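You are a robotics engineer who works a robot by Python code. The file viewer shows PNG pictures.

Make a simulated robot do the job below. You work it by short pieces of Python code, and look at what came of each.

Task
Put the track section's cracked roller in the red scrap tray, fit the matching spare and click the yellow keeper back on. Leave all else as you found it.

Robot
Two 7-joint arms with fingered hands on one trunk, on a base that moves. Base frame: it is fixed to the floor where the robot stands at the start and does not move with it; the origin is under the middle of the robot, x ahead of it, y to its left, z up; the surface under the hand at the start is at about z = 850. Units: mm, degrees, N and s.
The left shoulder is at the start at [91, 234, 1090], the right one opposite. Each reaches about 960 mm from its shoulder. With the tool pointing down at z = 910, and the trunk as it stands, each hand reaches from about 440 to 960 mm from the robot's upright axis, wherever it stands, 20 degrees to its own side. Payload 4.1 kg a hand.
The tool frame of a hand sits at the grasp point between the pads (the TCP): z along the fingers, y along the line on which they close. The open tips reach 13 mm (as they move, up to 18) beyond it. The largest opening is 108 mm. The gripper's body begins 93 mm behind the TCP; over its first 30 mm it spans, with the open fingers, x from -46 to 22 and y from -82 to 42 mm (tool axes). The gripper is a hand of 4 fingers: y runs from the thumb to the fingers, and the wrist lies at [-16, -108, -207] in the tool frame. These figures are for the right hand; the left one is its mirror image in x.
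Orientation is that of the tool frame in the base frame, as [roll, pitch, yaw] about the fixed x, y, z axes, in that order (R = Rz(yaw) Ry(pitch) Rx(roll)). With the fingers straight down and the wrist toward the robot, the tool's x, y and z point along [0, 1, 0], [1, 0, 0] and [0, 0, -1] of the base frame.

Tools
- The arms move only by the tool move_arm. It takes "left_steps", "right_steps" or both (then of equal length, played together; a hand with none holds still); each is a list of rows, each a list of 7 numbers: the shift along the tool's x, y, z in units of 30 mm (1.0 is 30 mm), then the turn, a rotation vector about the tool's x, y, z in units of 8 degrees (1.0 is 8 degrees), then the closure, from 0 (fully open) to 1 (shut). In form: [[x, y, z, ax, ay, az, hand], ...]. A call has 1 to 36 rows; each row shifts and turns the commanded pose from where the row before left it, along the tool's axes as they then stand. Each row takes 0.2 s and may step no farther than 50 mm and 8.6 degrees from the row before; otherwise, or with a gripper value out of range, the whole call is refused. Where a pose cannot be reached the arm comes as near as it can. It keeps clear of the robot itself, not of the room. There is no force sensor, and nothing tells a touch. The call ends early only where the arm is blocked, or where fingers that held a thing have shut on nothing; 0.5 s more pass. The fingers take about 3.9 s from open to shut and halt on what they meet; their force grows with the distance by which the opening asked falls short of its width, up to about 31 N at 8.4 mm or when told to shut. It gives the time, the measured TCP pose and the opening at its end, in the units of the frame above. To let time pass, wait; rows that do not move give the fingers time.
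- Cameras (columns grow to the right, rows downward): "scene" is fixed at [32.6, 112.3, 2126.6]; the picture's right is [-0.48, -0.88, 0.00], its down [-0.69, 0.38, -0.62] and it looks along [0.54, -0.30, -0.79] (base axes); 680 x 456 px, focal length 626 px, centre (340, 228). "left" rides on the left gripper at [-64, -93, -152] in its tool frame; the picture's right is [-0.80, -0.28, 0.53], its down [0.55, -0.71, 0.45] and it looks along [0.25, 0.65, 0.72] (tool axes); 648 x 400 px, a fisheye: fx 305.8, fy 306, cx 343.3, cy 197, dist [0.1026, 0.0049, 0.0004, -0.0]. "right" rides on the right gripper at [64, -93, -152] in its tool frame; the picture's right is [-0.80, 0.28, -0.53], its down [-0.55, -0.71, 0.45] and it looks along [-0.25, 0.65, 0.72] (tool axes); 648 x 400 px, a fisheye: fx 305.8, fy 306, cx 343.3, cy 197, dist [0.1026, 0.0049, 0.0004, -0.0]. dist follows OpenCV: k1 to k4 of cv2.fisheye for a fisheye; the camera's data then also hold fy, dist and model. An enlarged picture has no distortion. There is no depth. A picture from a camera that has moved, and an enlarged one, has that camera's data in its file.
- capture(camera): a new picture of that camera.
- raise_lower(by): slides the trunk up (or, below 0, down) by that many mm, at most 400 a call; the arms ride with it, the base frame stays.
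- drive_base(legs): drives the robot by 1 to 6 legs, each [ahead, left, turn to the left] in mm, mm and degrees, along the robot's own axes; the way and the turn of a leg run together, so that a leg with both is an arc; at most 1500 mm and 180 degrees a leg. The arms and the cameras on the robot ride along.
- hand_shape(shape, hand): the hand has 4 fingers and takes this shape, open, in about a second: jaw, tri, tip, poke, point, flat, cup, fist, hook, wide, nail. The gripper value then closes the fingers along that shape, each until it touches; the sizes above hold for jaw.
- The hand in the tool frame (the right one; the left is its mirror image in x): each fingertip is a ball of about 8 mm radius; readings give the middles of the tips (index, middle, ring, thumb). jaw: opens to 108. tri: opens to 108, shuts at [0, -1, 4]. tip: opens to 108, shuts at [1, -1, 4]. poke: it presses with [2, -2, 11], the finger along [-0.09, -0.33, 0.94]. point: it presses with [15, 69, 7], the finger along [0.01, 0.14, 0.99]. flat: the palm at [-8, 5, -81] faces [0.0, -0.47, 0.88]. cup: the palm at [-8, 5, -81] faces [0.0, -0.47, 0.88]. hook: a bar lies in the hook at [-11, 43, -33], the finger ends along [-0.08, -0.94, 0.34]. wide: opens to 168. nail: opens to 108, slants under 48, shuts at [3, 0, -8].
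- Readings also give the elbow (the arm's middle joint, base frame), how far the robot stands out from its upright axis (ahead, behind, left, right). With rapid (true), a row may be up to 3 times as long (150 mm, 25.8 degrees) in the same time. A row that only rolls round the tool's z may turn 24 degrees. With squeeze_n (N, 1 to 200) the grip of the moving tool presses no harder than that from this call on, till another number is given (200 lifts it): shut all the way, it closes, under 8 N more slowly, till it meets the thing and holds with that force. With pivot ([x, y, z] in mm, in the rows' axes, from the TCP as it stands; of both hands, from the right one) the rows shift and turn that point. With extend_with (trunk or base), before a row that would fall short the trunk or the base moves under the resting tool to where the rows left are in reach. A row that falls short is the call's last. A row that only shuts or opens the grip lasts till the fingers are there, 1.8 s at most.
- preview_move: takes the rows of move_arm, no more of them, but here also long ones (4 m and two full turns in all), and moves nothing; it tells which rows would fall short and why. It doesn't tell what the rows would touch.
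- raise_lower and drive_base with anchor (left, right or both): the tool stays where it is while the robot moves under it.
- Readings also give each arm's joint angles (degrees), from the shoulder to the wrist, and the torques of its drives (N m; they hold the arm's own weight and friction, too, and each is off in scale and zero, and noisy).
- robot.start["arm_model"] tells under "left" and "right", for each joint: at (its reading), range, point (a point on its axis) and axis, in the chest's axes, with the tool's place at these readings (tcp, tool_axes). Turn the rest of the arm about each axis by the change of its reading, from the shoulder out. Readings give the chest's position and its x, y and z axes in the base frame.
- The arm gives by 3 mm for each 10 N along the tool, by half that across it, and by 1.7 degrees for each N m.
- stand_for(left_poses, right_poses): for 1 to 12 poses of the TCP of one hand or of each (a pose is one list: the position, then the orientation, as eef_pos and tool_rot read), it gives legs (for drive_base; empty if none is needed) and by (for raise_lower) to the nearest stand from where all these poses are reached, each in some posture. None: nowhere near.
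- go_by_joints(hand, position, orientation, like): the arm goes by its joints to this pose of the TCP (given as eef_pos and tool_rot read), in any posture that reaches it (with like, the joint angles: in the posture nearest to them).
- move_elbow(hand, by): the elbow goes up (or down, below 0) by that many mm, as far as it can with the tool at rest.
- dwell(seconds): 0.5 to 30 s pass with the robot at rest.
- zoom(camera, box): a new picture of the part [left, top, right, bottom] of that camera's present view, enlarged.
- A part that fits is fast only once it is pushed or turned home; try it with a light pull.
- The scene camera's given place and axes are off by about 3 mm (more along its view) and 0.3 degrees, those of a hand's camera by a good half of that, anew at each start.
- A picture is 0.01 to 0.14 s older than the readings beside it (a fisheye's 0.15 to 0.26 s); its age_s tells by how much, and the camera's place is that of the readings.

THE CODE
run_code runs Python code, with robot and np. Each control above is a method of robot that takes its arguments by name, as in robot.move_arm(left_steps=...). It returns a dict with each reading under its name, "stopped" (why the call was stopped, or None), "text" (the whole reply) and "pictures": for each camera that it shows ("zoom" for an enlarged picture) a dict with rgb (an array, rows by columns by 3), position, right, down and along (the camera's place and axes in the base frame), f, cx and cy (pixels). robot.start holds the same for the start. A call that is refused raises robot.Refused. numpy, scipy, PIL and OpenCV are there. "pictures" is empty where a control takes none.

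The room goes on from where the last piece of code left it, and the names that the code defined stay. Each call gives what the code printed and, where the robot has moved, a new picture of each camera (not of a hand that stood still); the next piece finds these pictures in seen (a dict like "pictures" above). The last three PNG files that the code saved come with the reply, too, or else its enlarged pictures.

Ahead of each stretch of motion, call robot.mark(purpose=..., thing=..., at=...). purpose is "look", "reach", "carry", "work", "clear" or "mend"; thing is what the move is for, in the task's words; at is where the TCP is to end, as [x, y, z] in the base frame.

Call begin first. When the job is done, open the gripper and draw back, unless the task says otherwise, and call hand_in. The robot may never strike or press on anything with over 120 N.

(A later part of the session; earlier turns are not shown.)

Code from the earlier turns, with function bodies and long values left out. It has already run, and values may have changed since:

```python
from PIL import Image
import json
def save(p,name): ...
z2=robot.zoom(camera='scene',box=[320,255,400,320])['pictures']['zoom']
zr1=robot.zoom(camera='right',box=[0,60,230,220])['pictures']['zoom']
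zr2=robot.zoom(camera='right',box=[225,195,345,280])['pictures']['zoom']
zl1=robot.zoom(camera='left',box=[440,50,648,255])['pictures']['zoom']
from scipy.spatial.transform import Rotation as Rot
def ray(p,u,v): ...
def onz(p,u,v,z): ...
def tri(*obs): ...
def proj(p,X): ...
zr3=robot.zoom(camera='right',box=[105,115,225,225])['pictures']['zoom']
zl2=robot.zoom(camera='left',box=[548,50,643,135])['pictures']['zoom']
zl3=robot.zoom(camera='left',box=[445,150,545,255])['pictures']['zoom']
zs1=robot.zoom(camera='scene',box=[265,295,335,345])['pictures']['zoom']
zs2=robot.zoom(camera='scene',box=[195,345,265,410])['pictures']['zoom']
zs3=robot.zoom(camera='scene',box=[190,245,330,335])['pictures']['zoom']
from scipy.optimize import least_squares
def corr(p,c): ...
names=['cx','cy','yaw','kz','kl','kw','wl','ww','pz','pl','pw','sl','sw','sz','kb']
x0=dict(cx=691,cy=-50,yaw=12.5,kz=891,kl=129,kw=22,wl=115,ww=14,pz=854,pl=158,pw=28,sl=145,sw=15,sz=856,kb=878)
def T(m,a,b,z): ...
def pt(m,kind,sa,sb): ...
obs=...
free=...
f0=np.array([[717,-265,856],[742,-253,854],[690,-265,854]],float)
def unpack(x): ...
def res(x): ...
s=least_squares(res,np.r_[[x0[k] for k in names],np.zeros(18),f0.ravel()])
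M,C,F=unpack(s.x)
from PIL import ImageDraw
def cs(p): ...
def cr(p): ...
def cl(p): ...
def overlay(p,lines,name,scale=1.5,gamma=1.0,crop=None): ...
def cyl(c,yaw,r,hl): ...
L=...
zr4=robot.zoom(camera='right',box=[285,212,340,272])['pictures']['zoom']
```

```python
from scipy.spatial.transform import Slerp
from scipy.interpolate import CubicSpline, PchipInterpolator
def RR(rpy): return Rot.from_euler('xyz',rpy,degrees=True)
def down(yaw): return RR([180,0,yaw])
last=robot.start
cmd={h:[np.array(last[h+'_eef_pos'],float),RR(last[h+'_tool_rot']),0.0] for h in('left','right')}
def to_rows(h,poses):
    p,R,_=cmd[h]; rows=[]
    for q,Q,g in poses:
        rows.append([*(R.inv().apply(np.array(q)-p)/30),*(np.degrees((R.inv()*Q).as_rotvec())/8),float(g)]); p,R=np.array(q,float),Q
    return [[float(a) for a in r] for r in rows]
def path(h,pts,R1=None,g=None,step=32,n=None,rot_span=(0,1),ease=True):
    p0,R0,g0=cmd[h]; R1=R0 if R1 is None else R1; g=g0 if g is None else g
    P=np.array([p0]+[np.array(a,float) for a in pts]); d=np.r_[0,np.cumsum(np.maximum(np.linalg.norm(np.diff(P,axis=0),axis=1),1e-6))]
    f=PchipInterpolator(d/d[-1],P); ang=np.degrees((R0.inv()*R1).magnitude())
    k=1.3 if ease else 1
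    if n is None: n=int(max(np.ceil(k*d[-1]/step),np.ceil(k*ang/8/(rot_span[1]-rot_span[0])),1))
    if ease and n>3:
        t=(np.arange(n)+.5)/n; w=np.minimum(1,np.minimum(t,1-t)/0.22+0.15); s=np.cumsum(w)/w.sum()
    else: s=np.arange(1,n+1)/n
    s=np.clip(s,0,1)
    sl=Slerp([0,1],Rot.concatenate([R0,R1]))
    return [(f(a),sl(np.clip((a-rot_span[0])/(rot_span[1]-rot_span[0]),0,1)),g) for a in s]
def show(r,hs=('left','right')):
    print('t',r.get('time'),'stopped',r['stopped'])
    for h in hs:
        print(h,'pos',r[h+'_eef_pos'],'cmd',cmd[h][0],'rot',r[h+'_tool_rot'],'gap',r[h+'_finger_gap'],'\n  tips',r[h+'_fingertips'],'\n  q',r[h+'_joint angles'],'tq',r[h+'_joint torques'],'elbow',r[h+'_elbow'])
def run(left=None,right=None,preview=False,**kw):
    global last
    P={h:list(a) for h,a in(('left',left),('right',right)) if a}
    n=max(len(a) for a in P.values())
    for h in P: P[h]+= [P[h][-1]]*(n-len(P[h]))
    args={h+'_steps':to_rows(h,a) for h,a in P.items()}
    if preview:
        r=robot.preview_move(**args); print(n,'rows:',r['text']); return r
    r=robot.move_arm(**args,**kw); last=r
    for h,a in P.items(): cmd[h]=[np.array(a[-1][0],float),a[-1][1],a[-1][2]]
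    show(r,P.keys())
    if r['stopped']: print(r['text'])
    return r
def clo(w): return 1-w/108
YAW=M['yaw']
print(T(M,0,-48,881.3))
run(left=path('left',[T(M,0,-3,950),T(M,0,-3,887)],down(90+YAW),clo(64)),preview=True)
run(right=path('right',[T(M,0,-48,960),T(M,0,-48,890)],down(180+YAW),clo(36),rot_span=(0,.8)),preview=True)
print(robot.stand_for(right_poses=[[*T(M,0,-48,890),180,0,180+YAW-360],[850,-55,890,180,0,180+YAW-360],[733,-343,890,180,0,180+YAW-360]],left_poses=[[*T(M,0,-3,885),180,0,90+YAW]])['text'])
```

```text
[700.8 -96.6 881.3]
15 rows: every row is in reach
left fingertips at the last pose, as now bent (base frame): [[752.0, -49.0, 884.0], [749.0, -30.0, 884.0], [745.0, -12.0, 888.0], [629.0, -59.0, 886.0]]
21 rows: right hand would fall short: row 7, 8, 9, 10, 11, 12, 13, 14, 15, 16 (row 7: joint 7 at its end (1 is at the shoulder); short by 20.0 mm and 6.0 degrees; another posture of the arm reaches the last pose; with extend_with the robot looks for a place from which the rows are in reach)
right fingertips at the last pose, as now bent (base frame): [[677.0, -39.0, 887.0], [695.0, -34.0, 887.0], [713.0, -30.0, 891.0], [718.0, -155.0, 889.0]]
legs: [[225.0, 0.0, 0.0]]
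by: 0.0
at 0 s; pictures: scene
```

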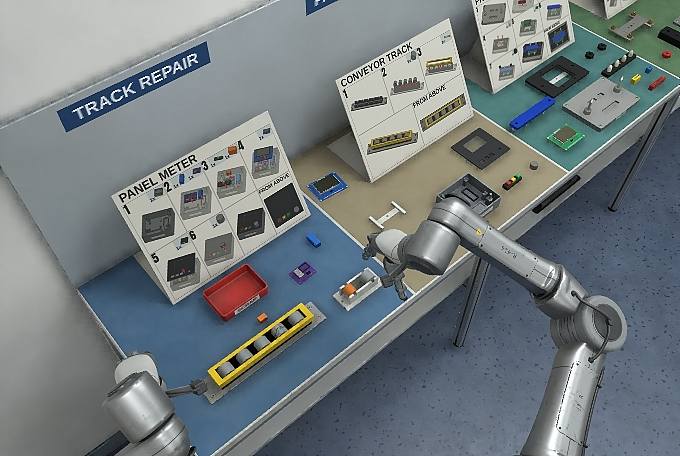

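```python
AM=robot.start['arm_model']
def fk(h,q,r=None):
    r=r or last
    m=AM[h]; R=np.eye(3); t=np.zeros(3); pts=[]
    for i in range(7):
        pnt=np.array(m['point'][i]); ax=np.array(m['axis'][i]); ax=ax/np.linalg.norm(ax)
        pts.append(R@pnt+t)
        Ri=Rot.from_rotvec(ax*np.radians(q[i]-m['at'][i])).as_matrix()
        t=t+R@(pnt-Ri@pnt); R=R@Ri
    Cc=np.array(r['chest axes']).T; cp=np.array(r['chest position'])
    return Cc@(R@np.array(m['tcp'])+t)+cp, Rot.from_matrix(Cc@R@np.array(m['tool_axes']).T), [Cc@a+cp for a in pts]
def ik(h,p,R,q0,w=0.02,r=None):
    lo,hi=np.array(AM[h]['range']).T
    def f(q):
        a,A,_=fk(h,q,r); return np.r_[a-p,np.degrees((A*R.inv()).as_rotvec())*5,w*(q-q0)]
    s=least_squares(f,np.clip(q0,lo+.1,hi-.1),bounds=(lo,hi),max_nfev=60)
    return s.x,np.linalg.norm(s.fun[:6])
print(fk('right',last['right_joint angles'])[:1])
rng=np.random.default_rng(0)
lo,hi=np.array(AM['right']['range']).T
for name,p,yaw in [('cracked',T(M,0,-48,892),192.2),('spare',np.array([733,-343,892]),192.2),('tray',np.array([850,-55,890]),150)]:
    print(name); S=[]
    for k in range(24):
        q0=np.array([68,75,-33,98,-105,88,-144.]) if k%2 else np.array([68,75,-33,98,75,-88,36.])
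        q,e=ik('right',p,down(yaw),q0+rng.normal(0,30,7))
        if e<0.5: S.append(np.r_[q,fk('right',q)[2][3]])
    for a in sorted(S,key=lambda a:(a[5]>0,a[-1])): print(a)
```

```text
(array([ 621.6, -314.8, 1051.6]),)
cracked
[  62.6   15.4   -6.4   73.4   69.7 -114.6  -54.7  443.3 -265.3  937.6]
[  63.6   22.7  -17.3   74.1   80.7 -106.6  -52.2  445.  -304.5  955.8]
[  66.9   30.8  -30.9   74.5   92.8  -96.5  -51.5  446.5 -343.3  990.6]
[  67.    30.9  -31.1   74.5   93.   -96.4  -51.5  446.5 -343.6  991. ]
[  67.9   32.3  -33.7   74.5   95.2  -94.5  -51.7  446.7 -349.5  998.9]
[  68.1   32.6  -34.3   74.5   95.7  -94.1  -51.7  446.8 -350.7 1000.6]
[  68.5   33.2  -35.5   74.5   96.7  -93.2  -51.8  446.8 -353.2 1004.4]
[  70.5   35.6  -40.6   74.5  100.8  -89.7  -52.4  447.1 -362.1 1020. ]
[  70.8   35.9  -41.4   74.5  101.4  -89.2  -52.5  447.1 -363.3 1022.5]
[  71.6   36.7  -43.3   74.4  102.9  -87.9  -52.8  447.2 -366.1 1028.7]
[  76.8   40.6  -54.6   74.   111.7  -81.   -55.1  447.4 -376.8 1064.9]
[ 115.4   28.1 -140.8   57.3 -164.   -65.5 -100.2  443.2 -239.5 1252.9]
[ 115.4   28.1 -140.8   57.3 -164.   -65.5 -100.2  443.2 -239.5 1252.9]
[ 115.4   28.1 -140.8   57.3 -164.   -65.5 -100.2  443.2 -239.6 1252.9]
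[ 115.4   28.1 -140.8   57.3 -164.   -65.5 -100.2  443.1 -239.6 1252.9]
[ 115.4   28.1 -140.8   57.3 -164.   -65.5 -100.2  443.1 -239.6 1252.9]
[ 115.4   28.1 -140.8   57.3 -164.   -65.5 -100.2  443.1 -239.6 1252.9]
[ 115.4   28.1 -140.8   57.3 -164.   -65.5 -100.2  443.1 -239.6 1252.9]
[ 115.4   28.1 -140.8   57.3 -164.   -65.5 -100.2  443.1 -239.6 1252.9]
[ 115.4   28.1 -140.8   57.3 -164.   -65.5 -100.2  443.1 -239.6 1252.9]
[ 115.4   28.1 -140.8   57.3 -164.   -65.5 -100.2  443.1 -239.6 1252.9]
[ 115.4   28.1 -140.8   57.3 -164.   -65.5 -100.2  443.1 -239.6 1252.9]
[ 115.4   28.1 -140.8   57.3 -164.   -65.5 -100.2  443.1 -239.6 1252.9]
spare
[  69.5   37.1  -12.7   44.3   79.8 -115.   -83.8  440.7 -382.8 1029.4]
[  69.6   37.7  -14.4   44.4   81.5 -114.3  -83.6  439.8 -385.5 1031. ]
[  69.7   38.3  -16.    44.5   83.  -113.7  -83.4  439.  -388.  1032.7]
[  70.3   40.2  -21.5   44.7   88.3 -111.4  -83.2  436.4 -395.8 1039.3]
[  70.3   40.3  -21.6   44.7   88.5 -111.3  -83.2  436.4 -396.  1039.5]
[  70.6   41.1  -24.    44.7   90.6 -110.3  -83.1  435.4 -399.  1042.6]
[  72.1   43.4  -31.9   44.6   97.6 -107.2  -83.5  432.7 -407.2 1054. ]
[  72.4   43.9  -33.5   44.6   99.  -106.5  -83.6  432.2 -408.6 1056.6]
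[  73.1   44.6  -36.3   44.5  101.4 -105.4  -83.9  431.5 -410.8 1061.1]
[  74.1   45.7  -40.7   44.3  105.  -103.8  -84.4  430.6 -413.5 1068.1]
[  82.3   49.2  -67.4   41.5  126.   -95.8  -89.8  430.4 -414.2 1111.6]
[  74.1   34.6   21.5   15.8 -146.6  115.    65.7  447.2 -375.7 1057.2]
tray
[  81.4   12.8  -20.9   32.3   61.4  -76.7  -37.9  472.6 -203.9 1052.3]
[  81.6   15.   -28.6   33.8   68.6  -74.8  -36.1  473.6 -214.5 1054.8]
[  82.1   16.6  -34.3   34.6   73.9  -73.1  -35.1  474.2 -221.4 1058.7]
[  83.3   18.8  -43.1   35.5   82.2  -70.3  -34.   475.1 -230.5 1067.2]
[  83.9   19.6  -46.4   35.7   85.4  -69.1  -33.8  475.3 -233.3 1071.1]
[  83.9   19.6  -46.5   35.7   85.5  -69.1  -33.8  475.4 -233.3 1071.3]
[  84.    19.8  -47.3   35.7   86.2  -68.8  -33.7  475.4 -234.  1072.2]
[  84.3   20.1  -48.7   35.8   87.6  -68.4  -33.7  475.5 -234.9 1074. ]
[  84.4   20.2  -49.2   35.8   88.   -68.2  -33.7  475.5 -235.3 1074.5]
[  85.4   21.1  -53.6   35.9   92.3  -66.7  -33.6  475.7 -237.9 1080.5]
[  86.2   21.5  -56.9   35.8   95.5  -65.6  -33.8  475.9 -238.8 1085.1]
[  92.    22.7  -77.8   33.2  117.4  -59.5  -37.4  475.4 -233.1 1115.5]
at 0 s; pictures: none, as the robot has not moved
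```

```python
qa=np.array(last['right_joint angles']); qb,e=ik('right',T(M,0,-48,990),down(192.2),np.array([72,45,-40,78,100,-88,-52.]))
print(qb,e)
for s_ in np.linspace(0,1,11):
    a,A,_=fk('right',qa+(qb-qa)*s_); print(a,A.as_matrix()[:,2])
robot.mark(purpose='reach',thing='yellow keeper',at=[float(a) for a in T(M,0,-3,888)])
r=run(left=path('left',[T(M,-12,35,985),T(M,0,-3,925)],down(90+YAW),clo(66),rot_span=(0,.85)))
```

```text
[ 79.4  37.4 -39.8  71.4 106.3 -94.7 -48.9] 0.0025682275595516313
[ 621.6 -314.8 1051.6] [ 0. -0. -1.]
[ 614.8 -185.5 1112.7] [-0.   0.5 -0.8]
[ 602.2 -107.8 1226.1] [-0.2  0.9 -0.4]
[ 615.8 -101.8 1353.2] [-0.2  1.   0.2]
[ 673.2 -154.  1443.2] [-0.   0.7  0.7]
[ 765.  -225.1 1457.4] [0.3 0.2 0.9]
[ 857.7 -271.3 1388.2] [ 0.7 -0.1  0.7]
[ 910.4 -267.1 1262.4] [ 1.  -0.3  0.2]
[ 896.1 -216.5 1127.6] [ 0.9 -0.2 -0.4]
[ 816.3 -148.  1029. ] [ 0.5 -0.1 -0.9]
[700.8 -96.6 990. ] [ 0.  0. -1.]
t 3.7 stopped None
left pos [690.6, -53.4, 924.0] cmd [691.3 -52.6 925. ] rot [179.9, 0.0, 102.1] gap 66.9 
  tips [[-8.9, 40.0, 4.9], [9.8, 41.3, 3.4], [27.6, 41.7, 0.0], [4.1, -41.1, 2.4]] 
  q [86.5, 26.3, -71.3, 96.7, 52.4, -96.4, 96.6] tq [25.09, 7.65, 10.95, -0.43, -1.68, -0.13, -0.27] elbow [474.5, 265.4, 1090.5]
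at 4 s; pictures: scene, left
```

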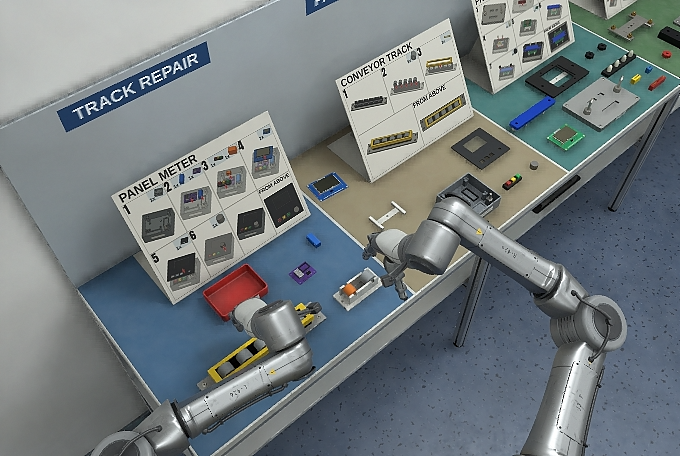

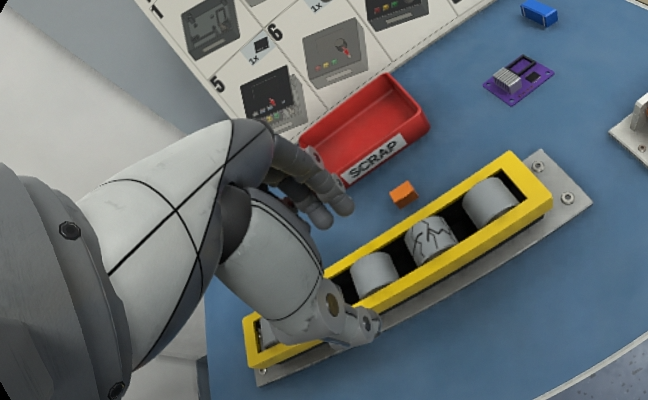

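```python
def box(m,aw,bl,z): return [T(m,sa*aw,sb*bl,z) for sa,sb in[(1,1),(1,-1),(-1,-1),(-1,1),(1,1)]]
def ball(c,r,p):
    d=np.array(c)-p['position']; d/=np.linalg.norm(d); u=np.cross(d,[0,0,1]);u/=np.linalg.norm(u);v=np.cross(d,u)
    return [np.array(c)+r*(np.cos(h)*u+np.sin(h)*v) for h in np.linspace(0,2*np.pi,40)]
def tips(h,r=None):
    r=r or last
    return np.array(r[h+'_eef_pos'])+RR(r[h+'_tool_rot']).apply(r[h+'_fingertips'])
def Z(cam,b): return robot.zoom(camera=cam,box=[int(a) for a in b])['pictures']['zoom']
zl4=Z('left',[450,130,600,260]); zl5=Z('left',[230,180,440,395]); zr5=Z('right',[0,0,220,200]); r_pre=last
KL=[box(M,M['kw'],M['kl'],M['kz']),box(M,M['ww'],M['wl'],M['kz']),box(M,M['pw'],M['pl'],M['pz'])]
overlay(zl4,KL,'a.png'); overlay(zl5,KL+[ball(c,8,zl5) for c in tips('left')],'b.png'); overlay(cr(zr5),KL+[ball(c,8,zr5) for c in tips('left')],'c.png')
```

```text
at 4 s; pictures: a.png, b.png, c.png
```

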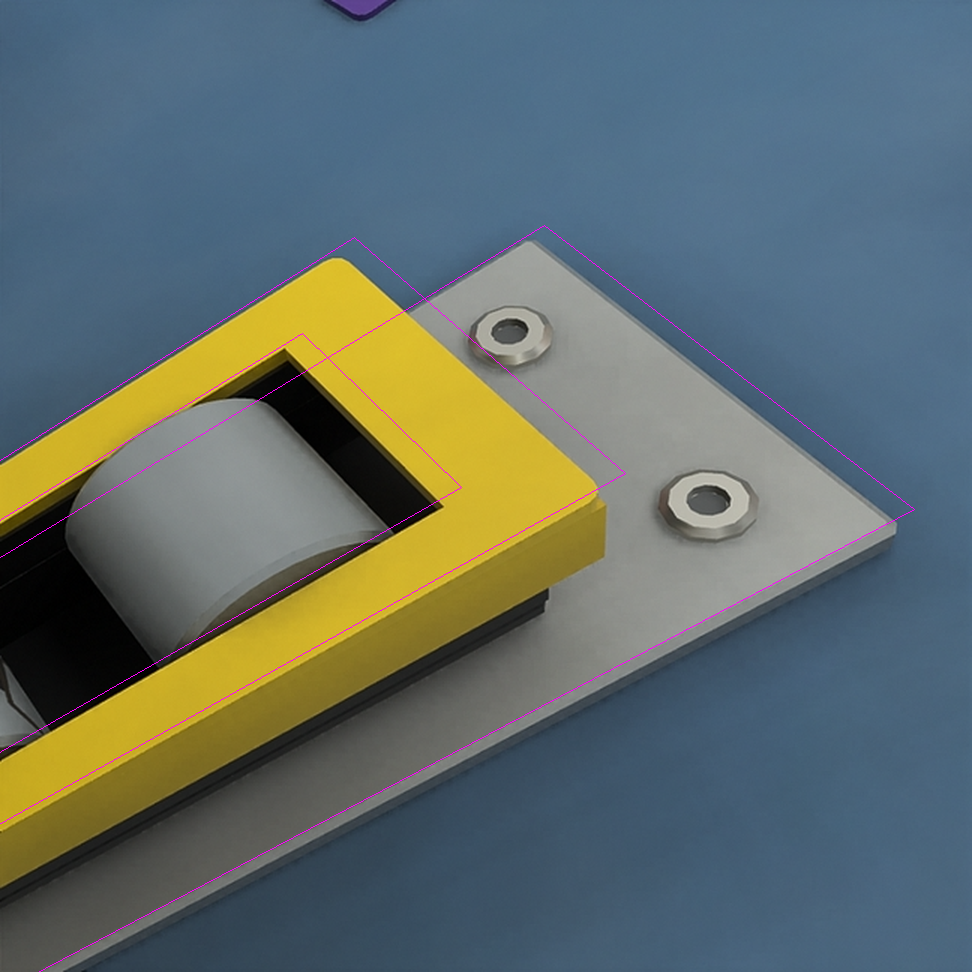

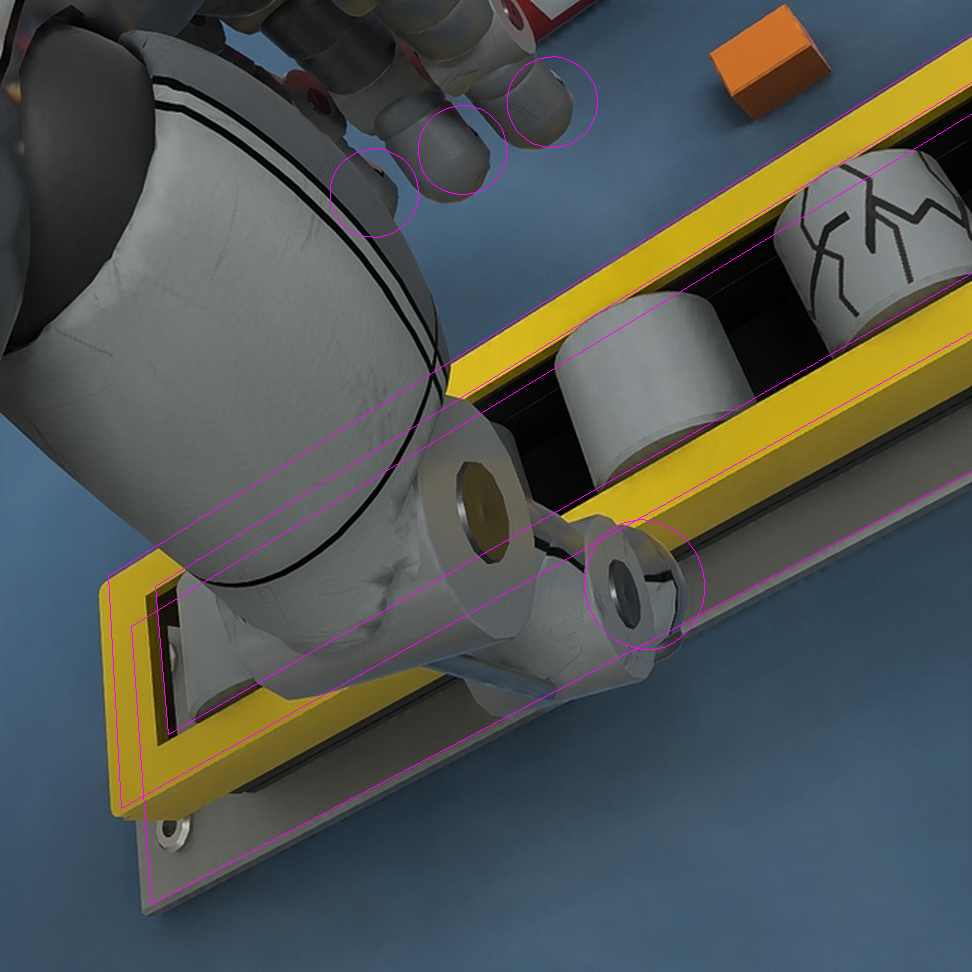

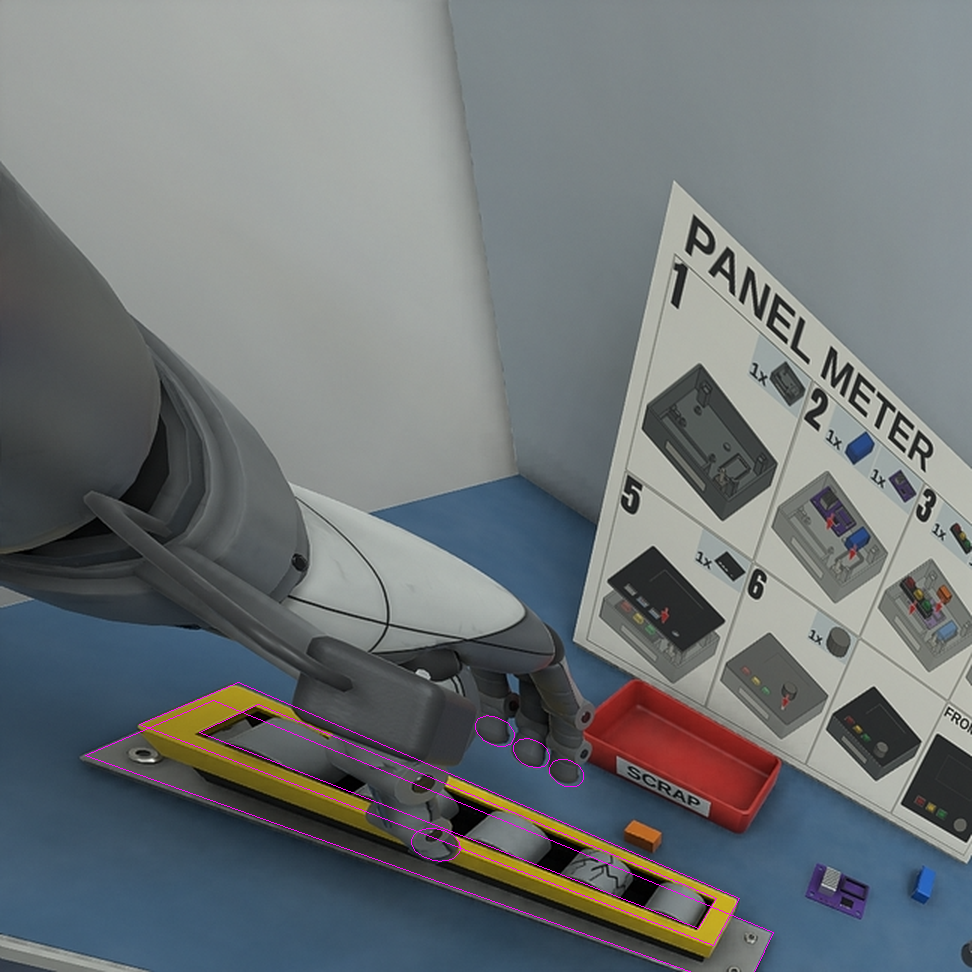

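```python
P=path('left',[T(M,0.3,-3,885.5)],g=clo(58),n=5)
P+=[(P[-1][0],P[-1][1],1.0)]*2
r=run(left=P,squeeze_n=200); r_grip=r
zl6=Z('left',[230,110,640,400]); zr6=Z('right',[0,40,220,220]); zl6b=Z('left',[480,100,630,240])
overlay(zl6,KL,'a.png'); overlay(cr(zr6),KL,'b.png'); overlay(zl6b,KL,'c.png')
```

```text
t 6.7 stopped None
left pos [690.2, -52.1, 886.7] cmd [691.6 -52.5 885.5] rot [179.9, -0.1, 102.2] gap 36.2 
  tips [[-9.8, 27.2, 3.7], [8.9, 28.3, 4.8], [26.4, 27.7, 0.0], [1.3, -26.9, 2.3]] 
  q [83.3, 25.3, -73.3, 96.3, 49.0, -94.6, 97.6] tq [25.72, 5.87, 12.04, -0.03, -1.72, 0.49, -0.32] elbow [472.2, 265.2, 1064.1]
at 7 s; pictures: scene, left, a.png, b.png, c.png
```

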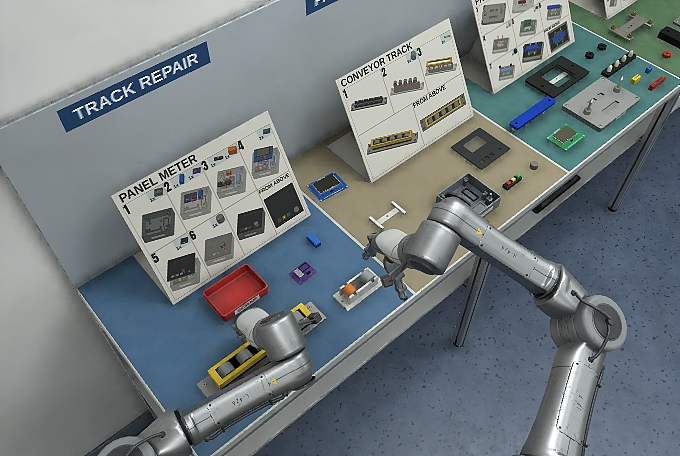

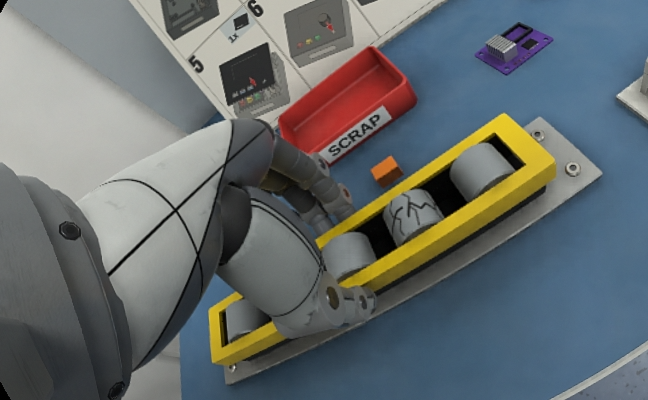

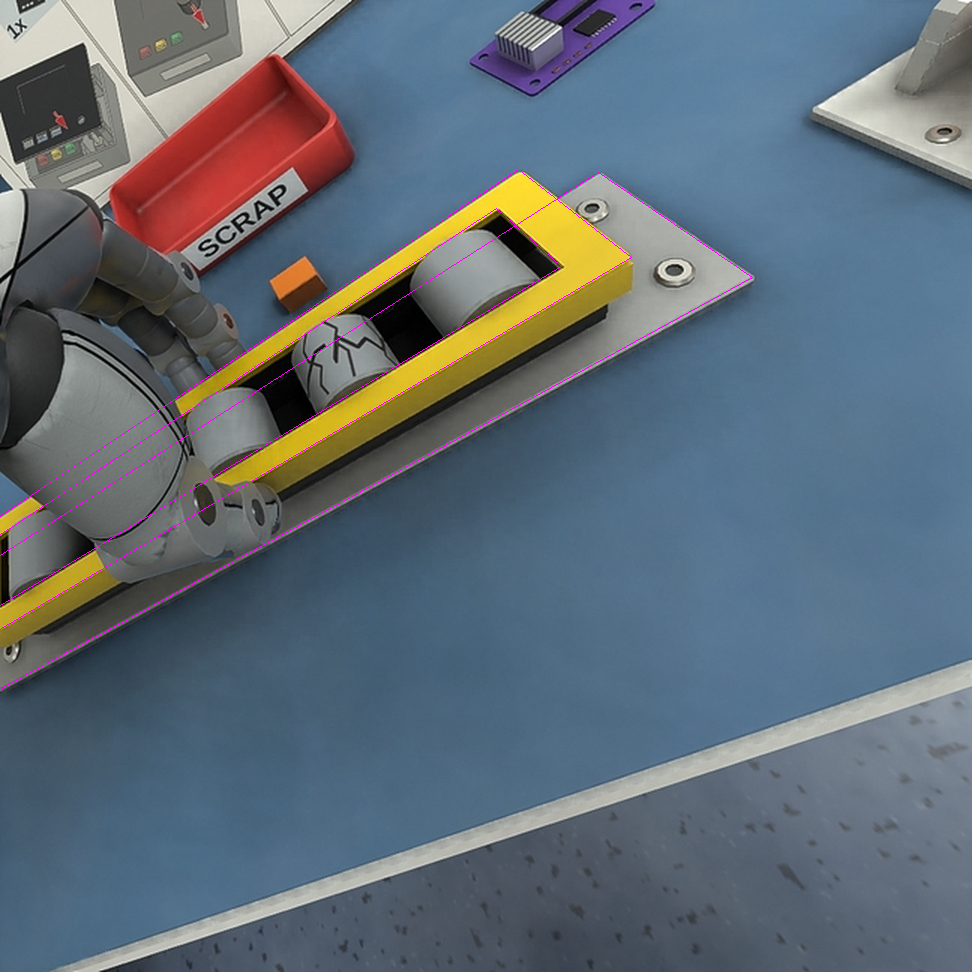

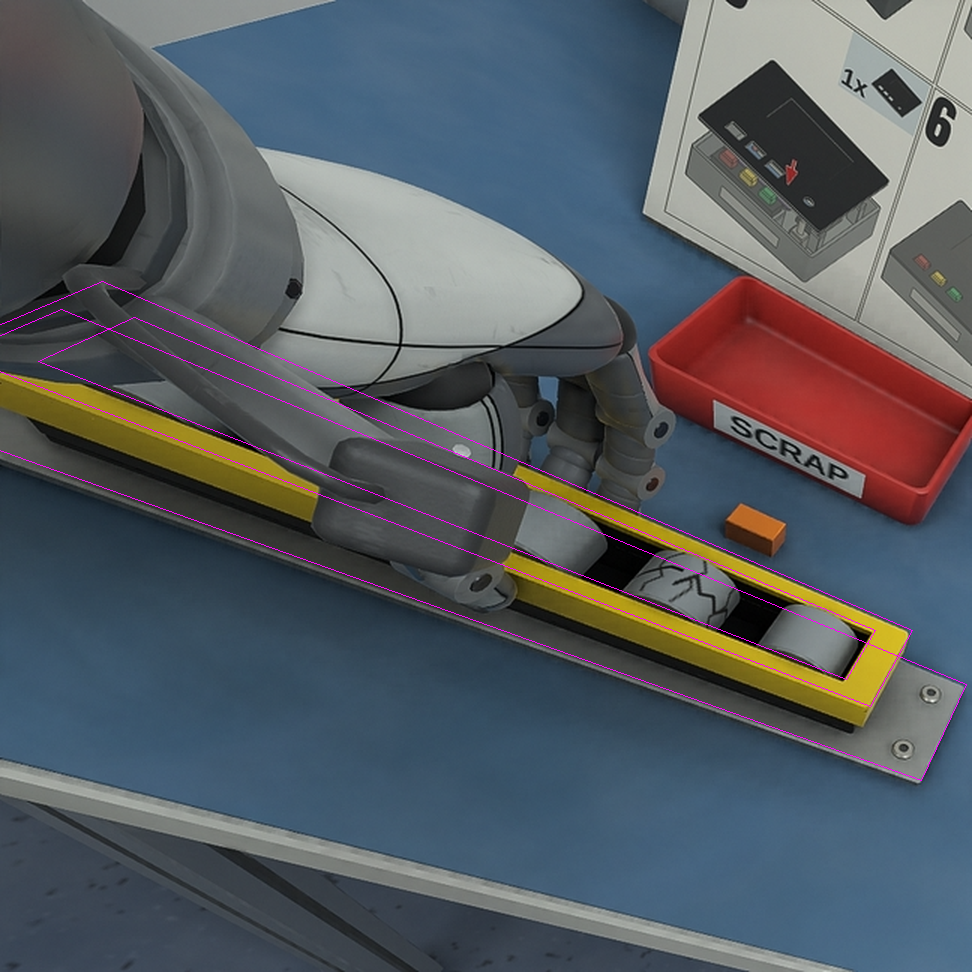

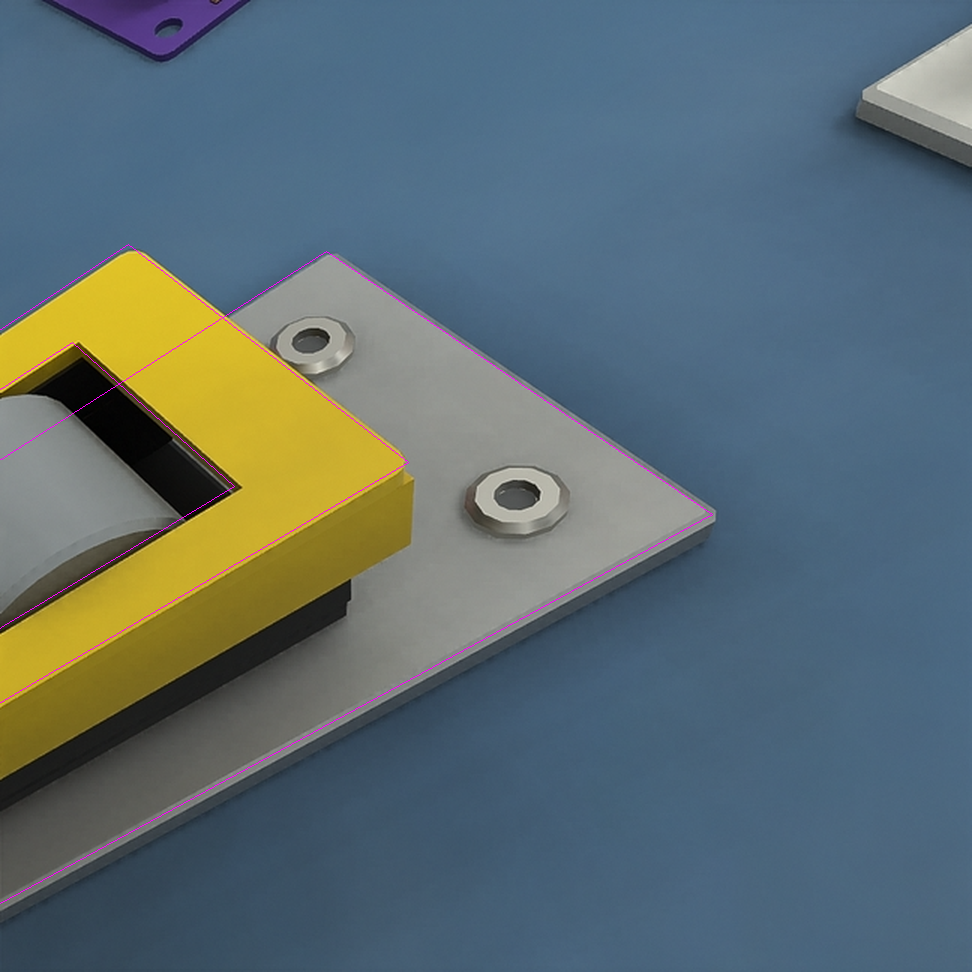

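```python
a=Z('left',[295,185,405,330]); b=Z('right',[55,95,115,160]); c=Z('scene',[215,295,315,385])
overlay(a,[ball(t,8,a) for t in tips('left')],'a.png',gamma=.7); overlay(cr(b),[ball(t,8,b) for t in tips('left')],'b.png',gamma=.7); save(c,'c.png')
```

```text
at 7 s; pictures: a.png, b.png, c.png
```

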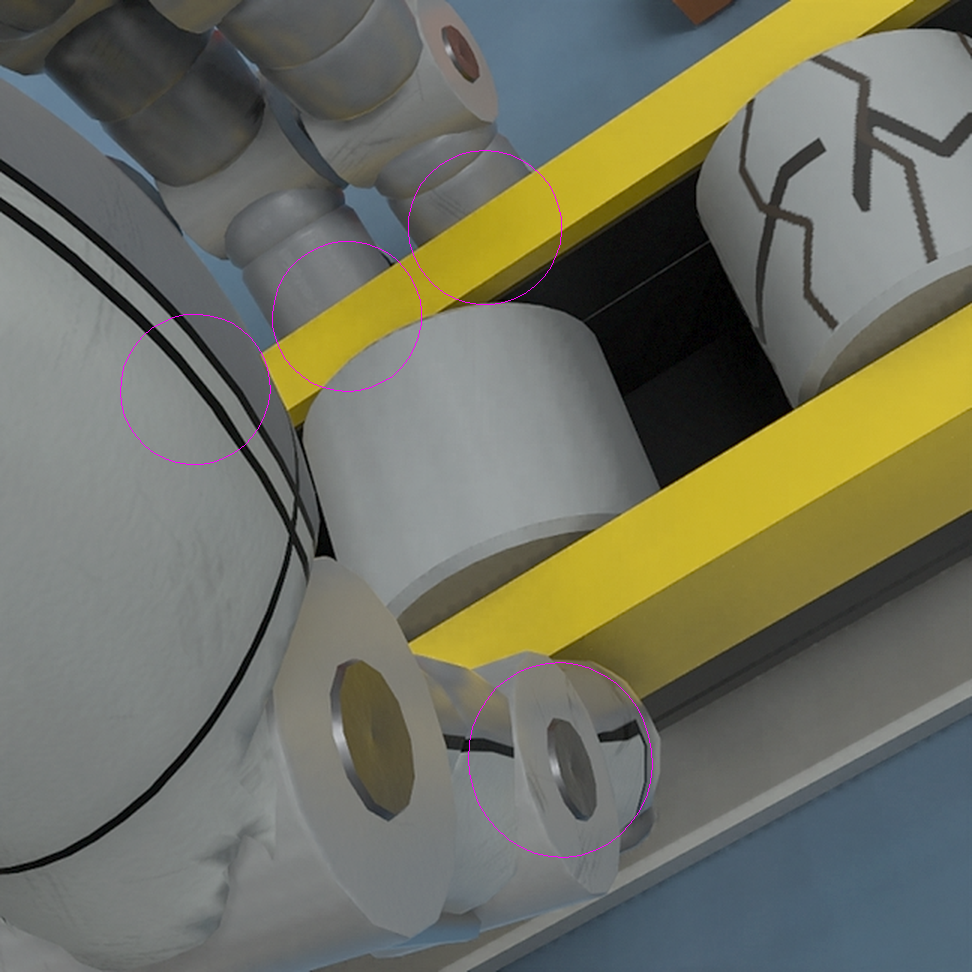

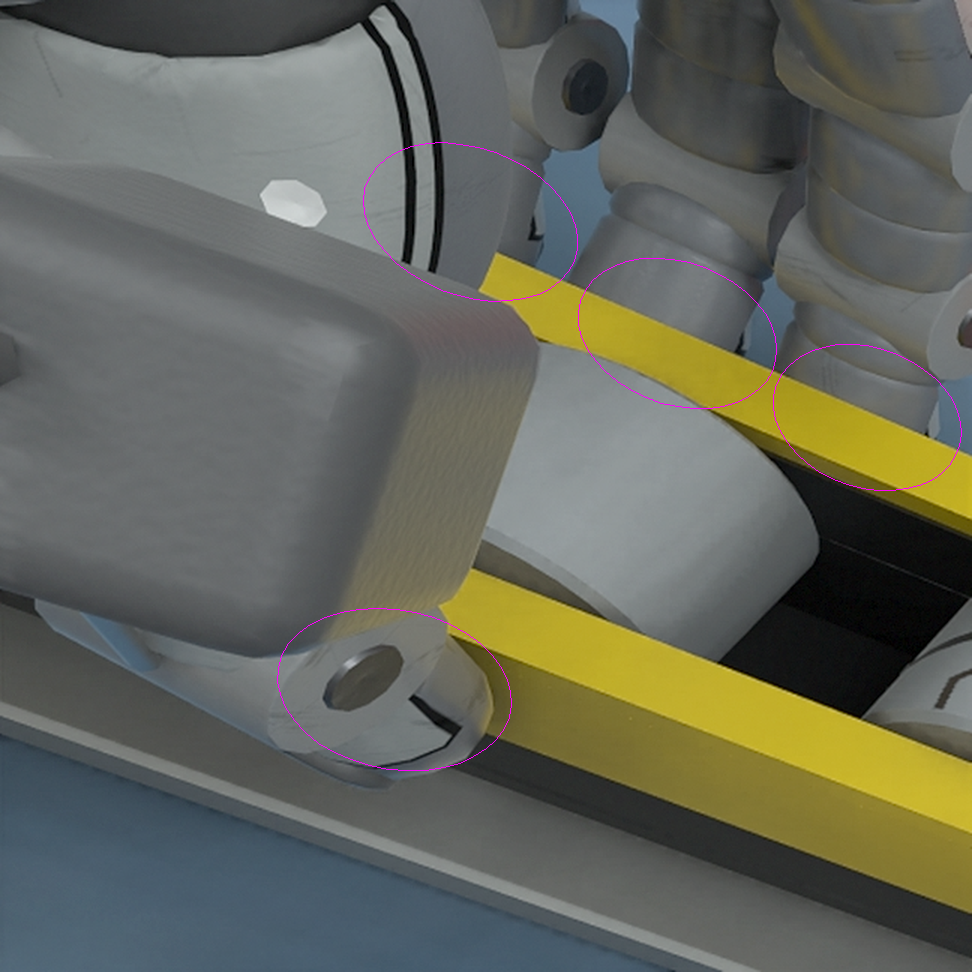

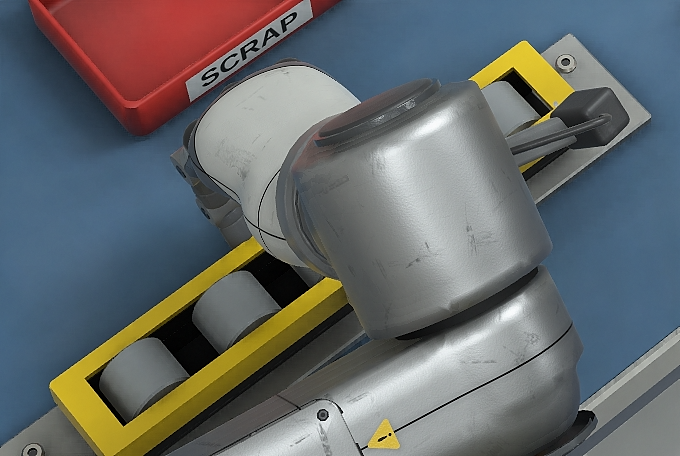

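```python
K0=cmd['left'][0].copy(); RK=cmd['left'][1]
robot.mark(purpose='work',thing='yellow keeper',at=[float(a) for a in K0+[0,0,45]])
r=run(left=[(K0+[0,0,dz],RK,1.0) for dz in (2,4.5,7,10,13,17,22,29,37,45)]); r_lift=r
zl7=Z('left',[230,110,640,400]); zr7=Z('right',[0,40,220,220]); zl7b=Z('left',[480,100,630,240])
```

```text
t 9.2 stopped None
left pos [689.4, -54.2, 932.6] cmd [691.6 -52.5 930.5] rot [179.9, 0.0, 102.1] gap 35.9 
  tips [[-9.4, 27.0, 4.0], [9.5, 28.4, 3.9], [26.4, 27.7, 0.0], [1.3, -26.9, 2.3]] 
  q [86.7, 26.2, -70.8, 96.5, 52.6, -96.8, 96.2] tq [25.87, 7.39, 11.29, -1.18, -1.54, -0.04, -0.38] elbow [473.3, 268.5, 1092.0]
at 9 s; pictures: scene, left, 036_zoom.png, 037_zoom.png, 038_zoom.png
```

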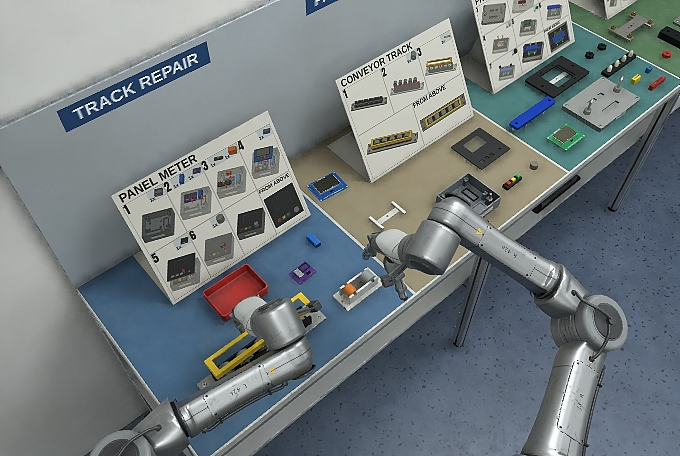

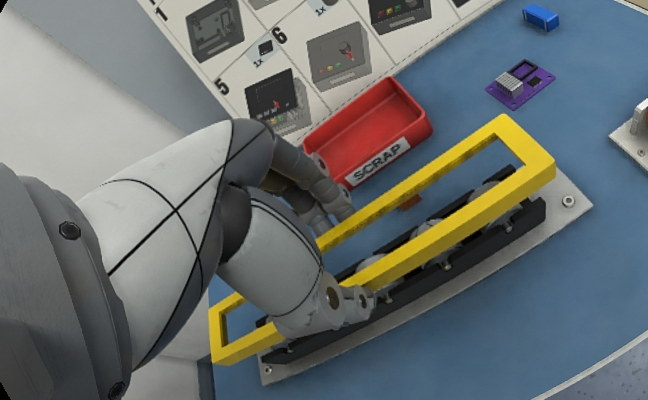

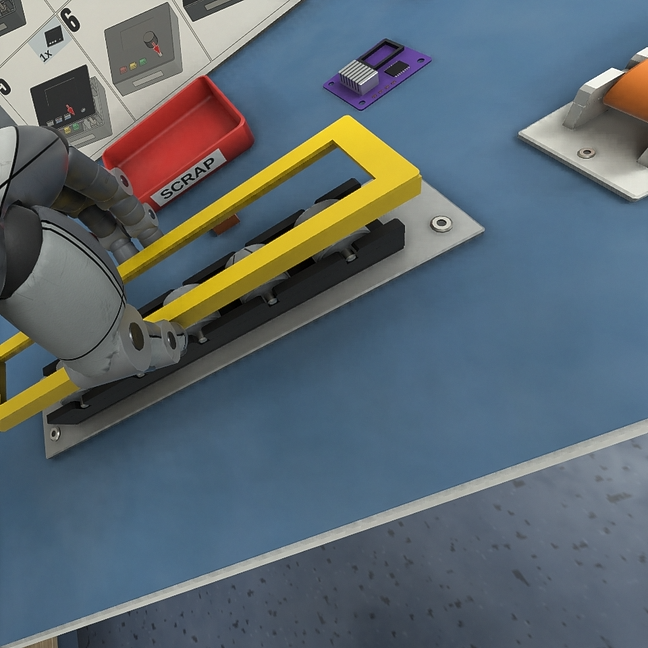

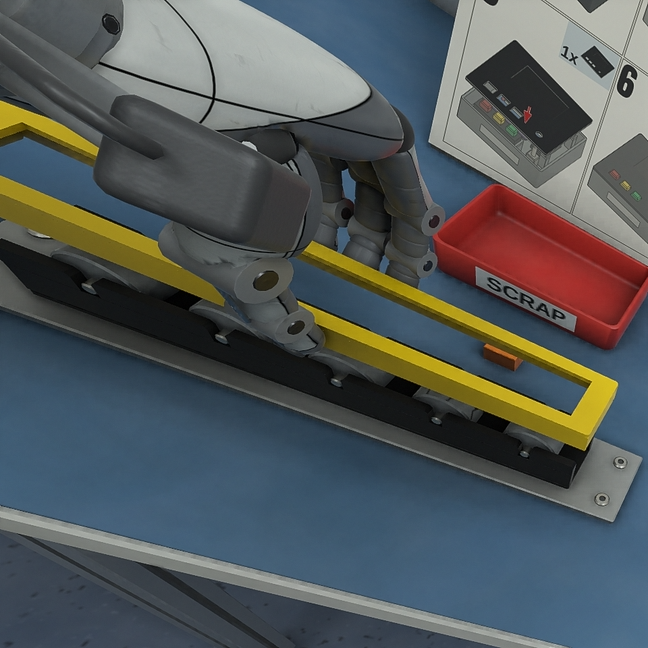

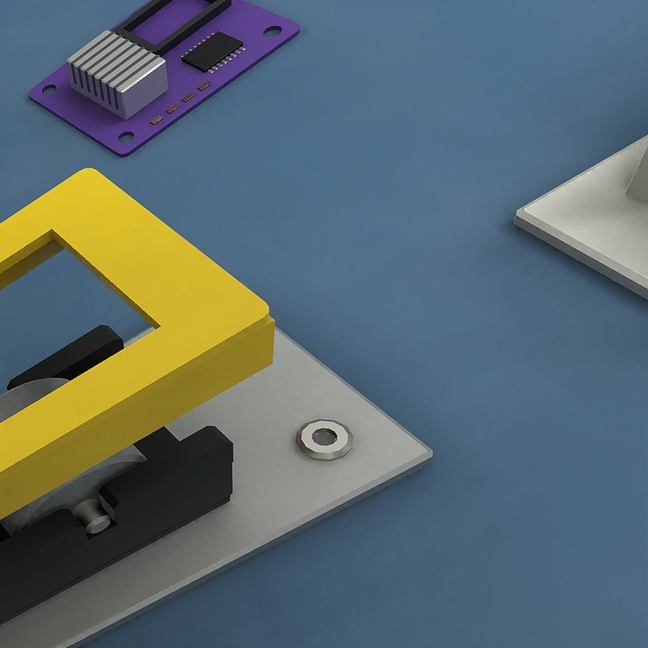

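```python
for name,p,yaw in [('cracked',T(M,0,-48,892),12.2),('spare',np.array([733,-343,892]),12.2),('tray',np.array([840,-70,890]),70)]:
    print(name); S=[]
    for k in range(8):
        q0=np.array([68,75,-33,98,-105,88,-100.])
        q,e=ik('right',p,down(yaw),q0+rng.normal(0,20,7))
        if e<0.5: S.append(np.r_[q,fk('right',q)[2][3]])
    for a in sorted(S,key=lambda a:(a[5]>0,a[-1])): print(a)
run(left=path('left',[[660,0,965],[565,125,970]],down(98)),preview=True)
run(left=path('left',[[660,0,965],[580,260,990]],down(98)),right=path('right',[T(M,0,-48,960),T(M,0,-48,892)],down(YAW),clo(36),rot_span=(0,.8)),preview=True)
```

```text
cracked
[  89.5   27.4  -71.    61.2 -119.8  115.   -58.6  474.7 -268.6 1114.2]
[  89.5   27.4  -71.    61.2 -119.7  115.   -58.6  474.7 -268.6 1114.2]
[  89.5   27.4  -71.    61.2 -119.7  115.   -58.6  474.7 -268.5 1114.2]
[  89.5   27.4  -71.    61.2 -119.7  115.   -58.6  474.7 -268.6 1114.2]
[  89.5   27.4  -71.    61.2 -119.7  115.   -58.6  474.7 -268.6 1114.2]
[  89.5   27.4  -71.    61.2 -119.7  115.   -58.6  474.7 -268.6 1114.2]
[  89.5   27.4  -71.    61.2 -119.7  115.   -58.6  474.7 -268.6 1114.2]
[  90.    27.5  -71.9   61.1 -118.9  114.5  -58.3  474.6 -268.3 1116.8]
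spare
[  71.9   48.   -47.4   68.7 -140.9  113.2  -83.9  421.7 -429.8 1059.9]
[  72.6   48.5  -49.1   68.5 -139.5  112.6  -83.2  421.7 -430.5 1064.5]
[  73.5   48.9  -51.1   68.3 -137.8  111.7  -82.4  421.7 -431.2 1070. ]
[  73.7   49.   -51.4   68.3 -137.5  111.6  -82.3  421.7 -431.3 1070.8]
[  75.8   50.   -56.2   67.7 -133.6  109.6  -80.5  421.8 -432.2 1083.5]
[  79.1   51.2  -63.3   67.1 -128.1  106.6  -78.2  421.8 -432.2 1102. ]
[  83.5   52.3  -72.5   66.3 -121.4  102.6  -75.7  421.9 -429.8 1125. ]
[  84.    52.4  -73.4   66.3 -120.7  102.2  -75.5  421.9 -429.5 1127.2]
tray
[  81.3   22.4  -45.8   46.3 -143.1   81.2 -127.1  474.5 -257.7 1062.4]
[  81.4   22.5  -46.    46.3 -142.9   81.2 -127.   474.5 -257.7 1062.8]
[  82.1   22.9  -48.1   46.  -141.1   80.5 -126.3  474.8 -258.5 1067.2]
[  84.    23.9  -53.9   45.2 -135.9   78.5 -124.7  475.4 -259.9 1079.2]
[  85.2   24.5  -57.6   44.8 -132.8   77.3 -123.7  475.6 -260.3 1086.6]
[  86.6   25.   -61.7   44.3 -129.2   75.9 -122.7  475.7 -260.3 1094.8]
[  86.7   25.   -61.9   44.3 -128.9   75.8 -122.7  475.7 -260.3 1095.4]
[  93.4   26.3  -81.8   42.6 -111.7   68.5 -119.1  474.4 -254.2 1132.5]
10 rows: every row is in reach
left fingertips at the last pose, as now bent (base frame): [[592.0, 120.0, 967.0], [590.0, 139.0, 967.0], [588.0, 156.0, 971.0], [537.0, 123.0, 968.0]]
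16 rows: every row is in reach
left fingertips at the last pose, as now bent (base frame): [[607.0, 255.0, 987.0], [605.0, 274.0, 987.0], [603.0, 291.0, 991.0], [552.0, 258.0, 988.0]]
right fingertips at the last pose, as now bent (base frame): [[720.0, -154.0, 888.0], [702.0, -159.0, 888.0], [684.0, -163.0, 892.0], [679.0, -39.0, 890.0]]
at 9 s; pictures: scene
```

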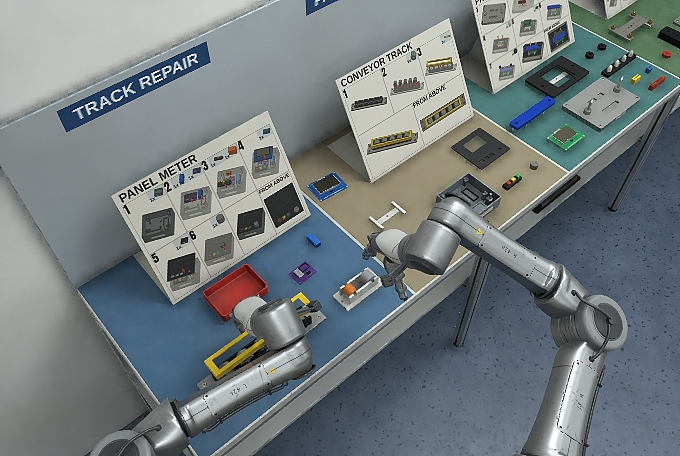

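```python
robot.mark(purpose='reach',thing='cracked roller',at=[float(a) for a in T(M,0,-48,892)])
r=robot.hand_shape(shape='tip',hand='right'); last=r; show(r,['right'])
PL=path('left',[[672,10,975],[600,215,1015]],down(88),step=36)
PR=[(cmd['right'][0],cmd['right'][1],clo(34))]*3+path('right',[T(M,-12,-85,975),T(M,0,-48,925)],down(YAW),clo(34),rot_span=(0,.9))
run(left=PL,right=PR,preview=True)
```

```text
t 10.1 stopped None
right pos [626.1, -315.2, 1050.1] cmd [ 626.9 -314.4 1049.8] rot [-179.9, -0.1, 89.9] gap 99.9 
  tips [[-0.3, 60.4, 3.1], [-9.7, -3.9, -49.2], [-26.2, -8.3, -56.1], [-6.9, -60.7, 1.5]] 
  q [67.8, 74.5, -33.7, 98.6, -105.4, 88.4, -144.2] tq [20.52, 9.89, 8.12, -0.46, 0.47, -0.79, 0.21] elbow [305.7, -551.0, 1124.9]
18 rows: every row is in reach
left fingertips at the last pose, as now bent (base frame): [[626.0, 205.0, 1012.0], [627.0, 224.0, 1012.0], [628.0, 241.0, 1016.0], [572.0, 218.0, 1013.0]]
right fingertips at the last pose, as now bent (base frame): [[712.0, -156.0, 922.0], [689.0, -95.0, 975.0], [670.0, -95.0, 982.0], [679.0, -39.0, 923.0]]
at 10 s; pictures: scene, right
```

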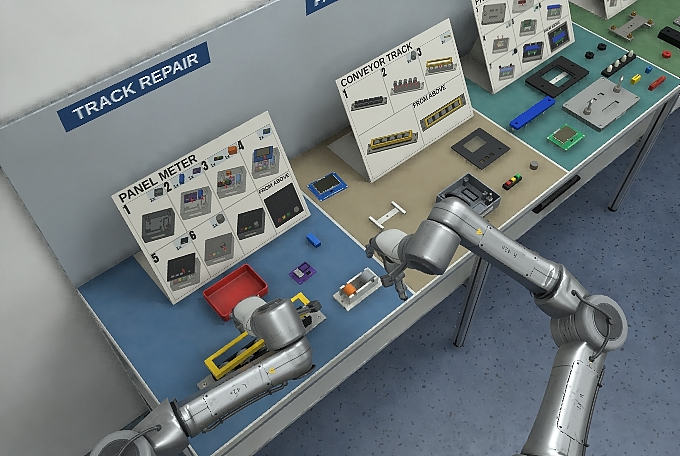

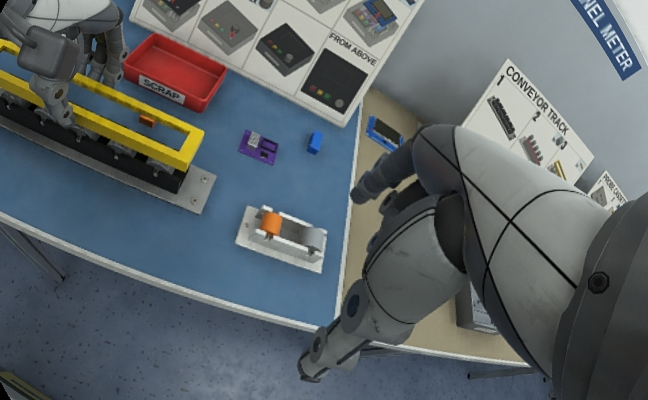

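```python
r=run(left=PL,right=PR); r_h1=r
print(r['chest position'],r['robot x, y, heading'])
```

```text
t 17.2 stopped None
left pos [599.4, 216.8, 1014.9] cmd [ 600.  215. 1015.] rot [179.8, -0.1, 88.3] gap 36.1 
  tips [[-9.4, 27.0, 4.0], [9.1, 27.8, 3.6], [26.4, 27.7, 0.0], [1.3, -26.9, 2.3]] 
  q [75.9, 71.4, -53.4, 130.8, 68.5, -87.4, 73.8] tq [18.8, 7.86, 10.97, -2.82, -1.58, 0.33, -0.37] elbow [333.7, 529.1, 1136.8]
right pos [699.3, -95.5, 924.8] cmd [700.8 -96.6 925. ] rot [179.8, 0.0, 12.6] gap 30.8 
  tips [[0.4, 23.5, 5.2], [-9.4, -4.4, -50.4], [-26.6, -7.1, -58.8], [-1.9, -24.6, 2.9]] 
  q [101.4, 30.1, -89.2, 61.9, -100.9, 107.1, -55.7] tq [28.46, 8.52, 6.8, -2.21, 0.37, 0.39, 0.17] elbow [460.4, -262.5, 1185.2]
[5.2, 1.1, 1072.6] [1.2, 0.2, -0.2]
at 17 s; pictures: scene, right, left
```

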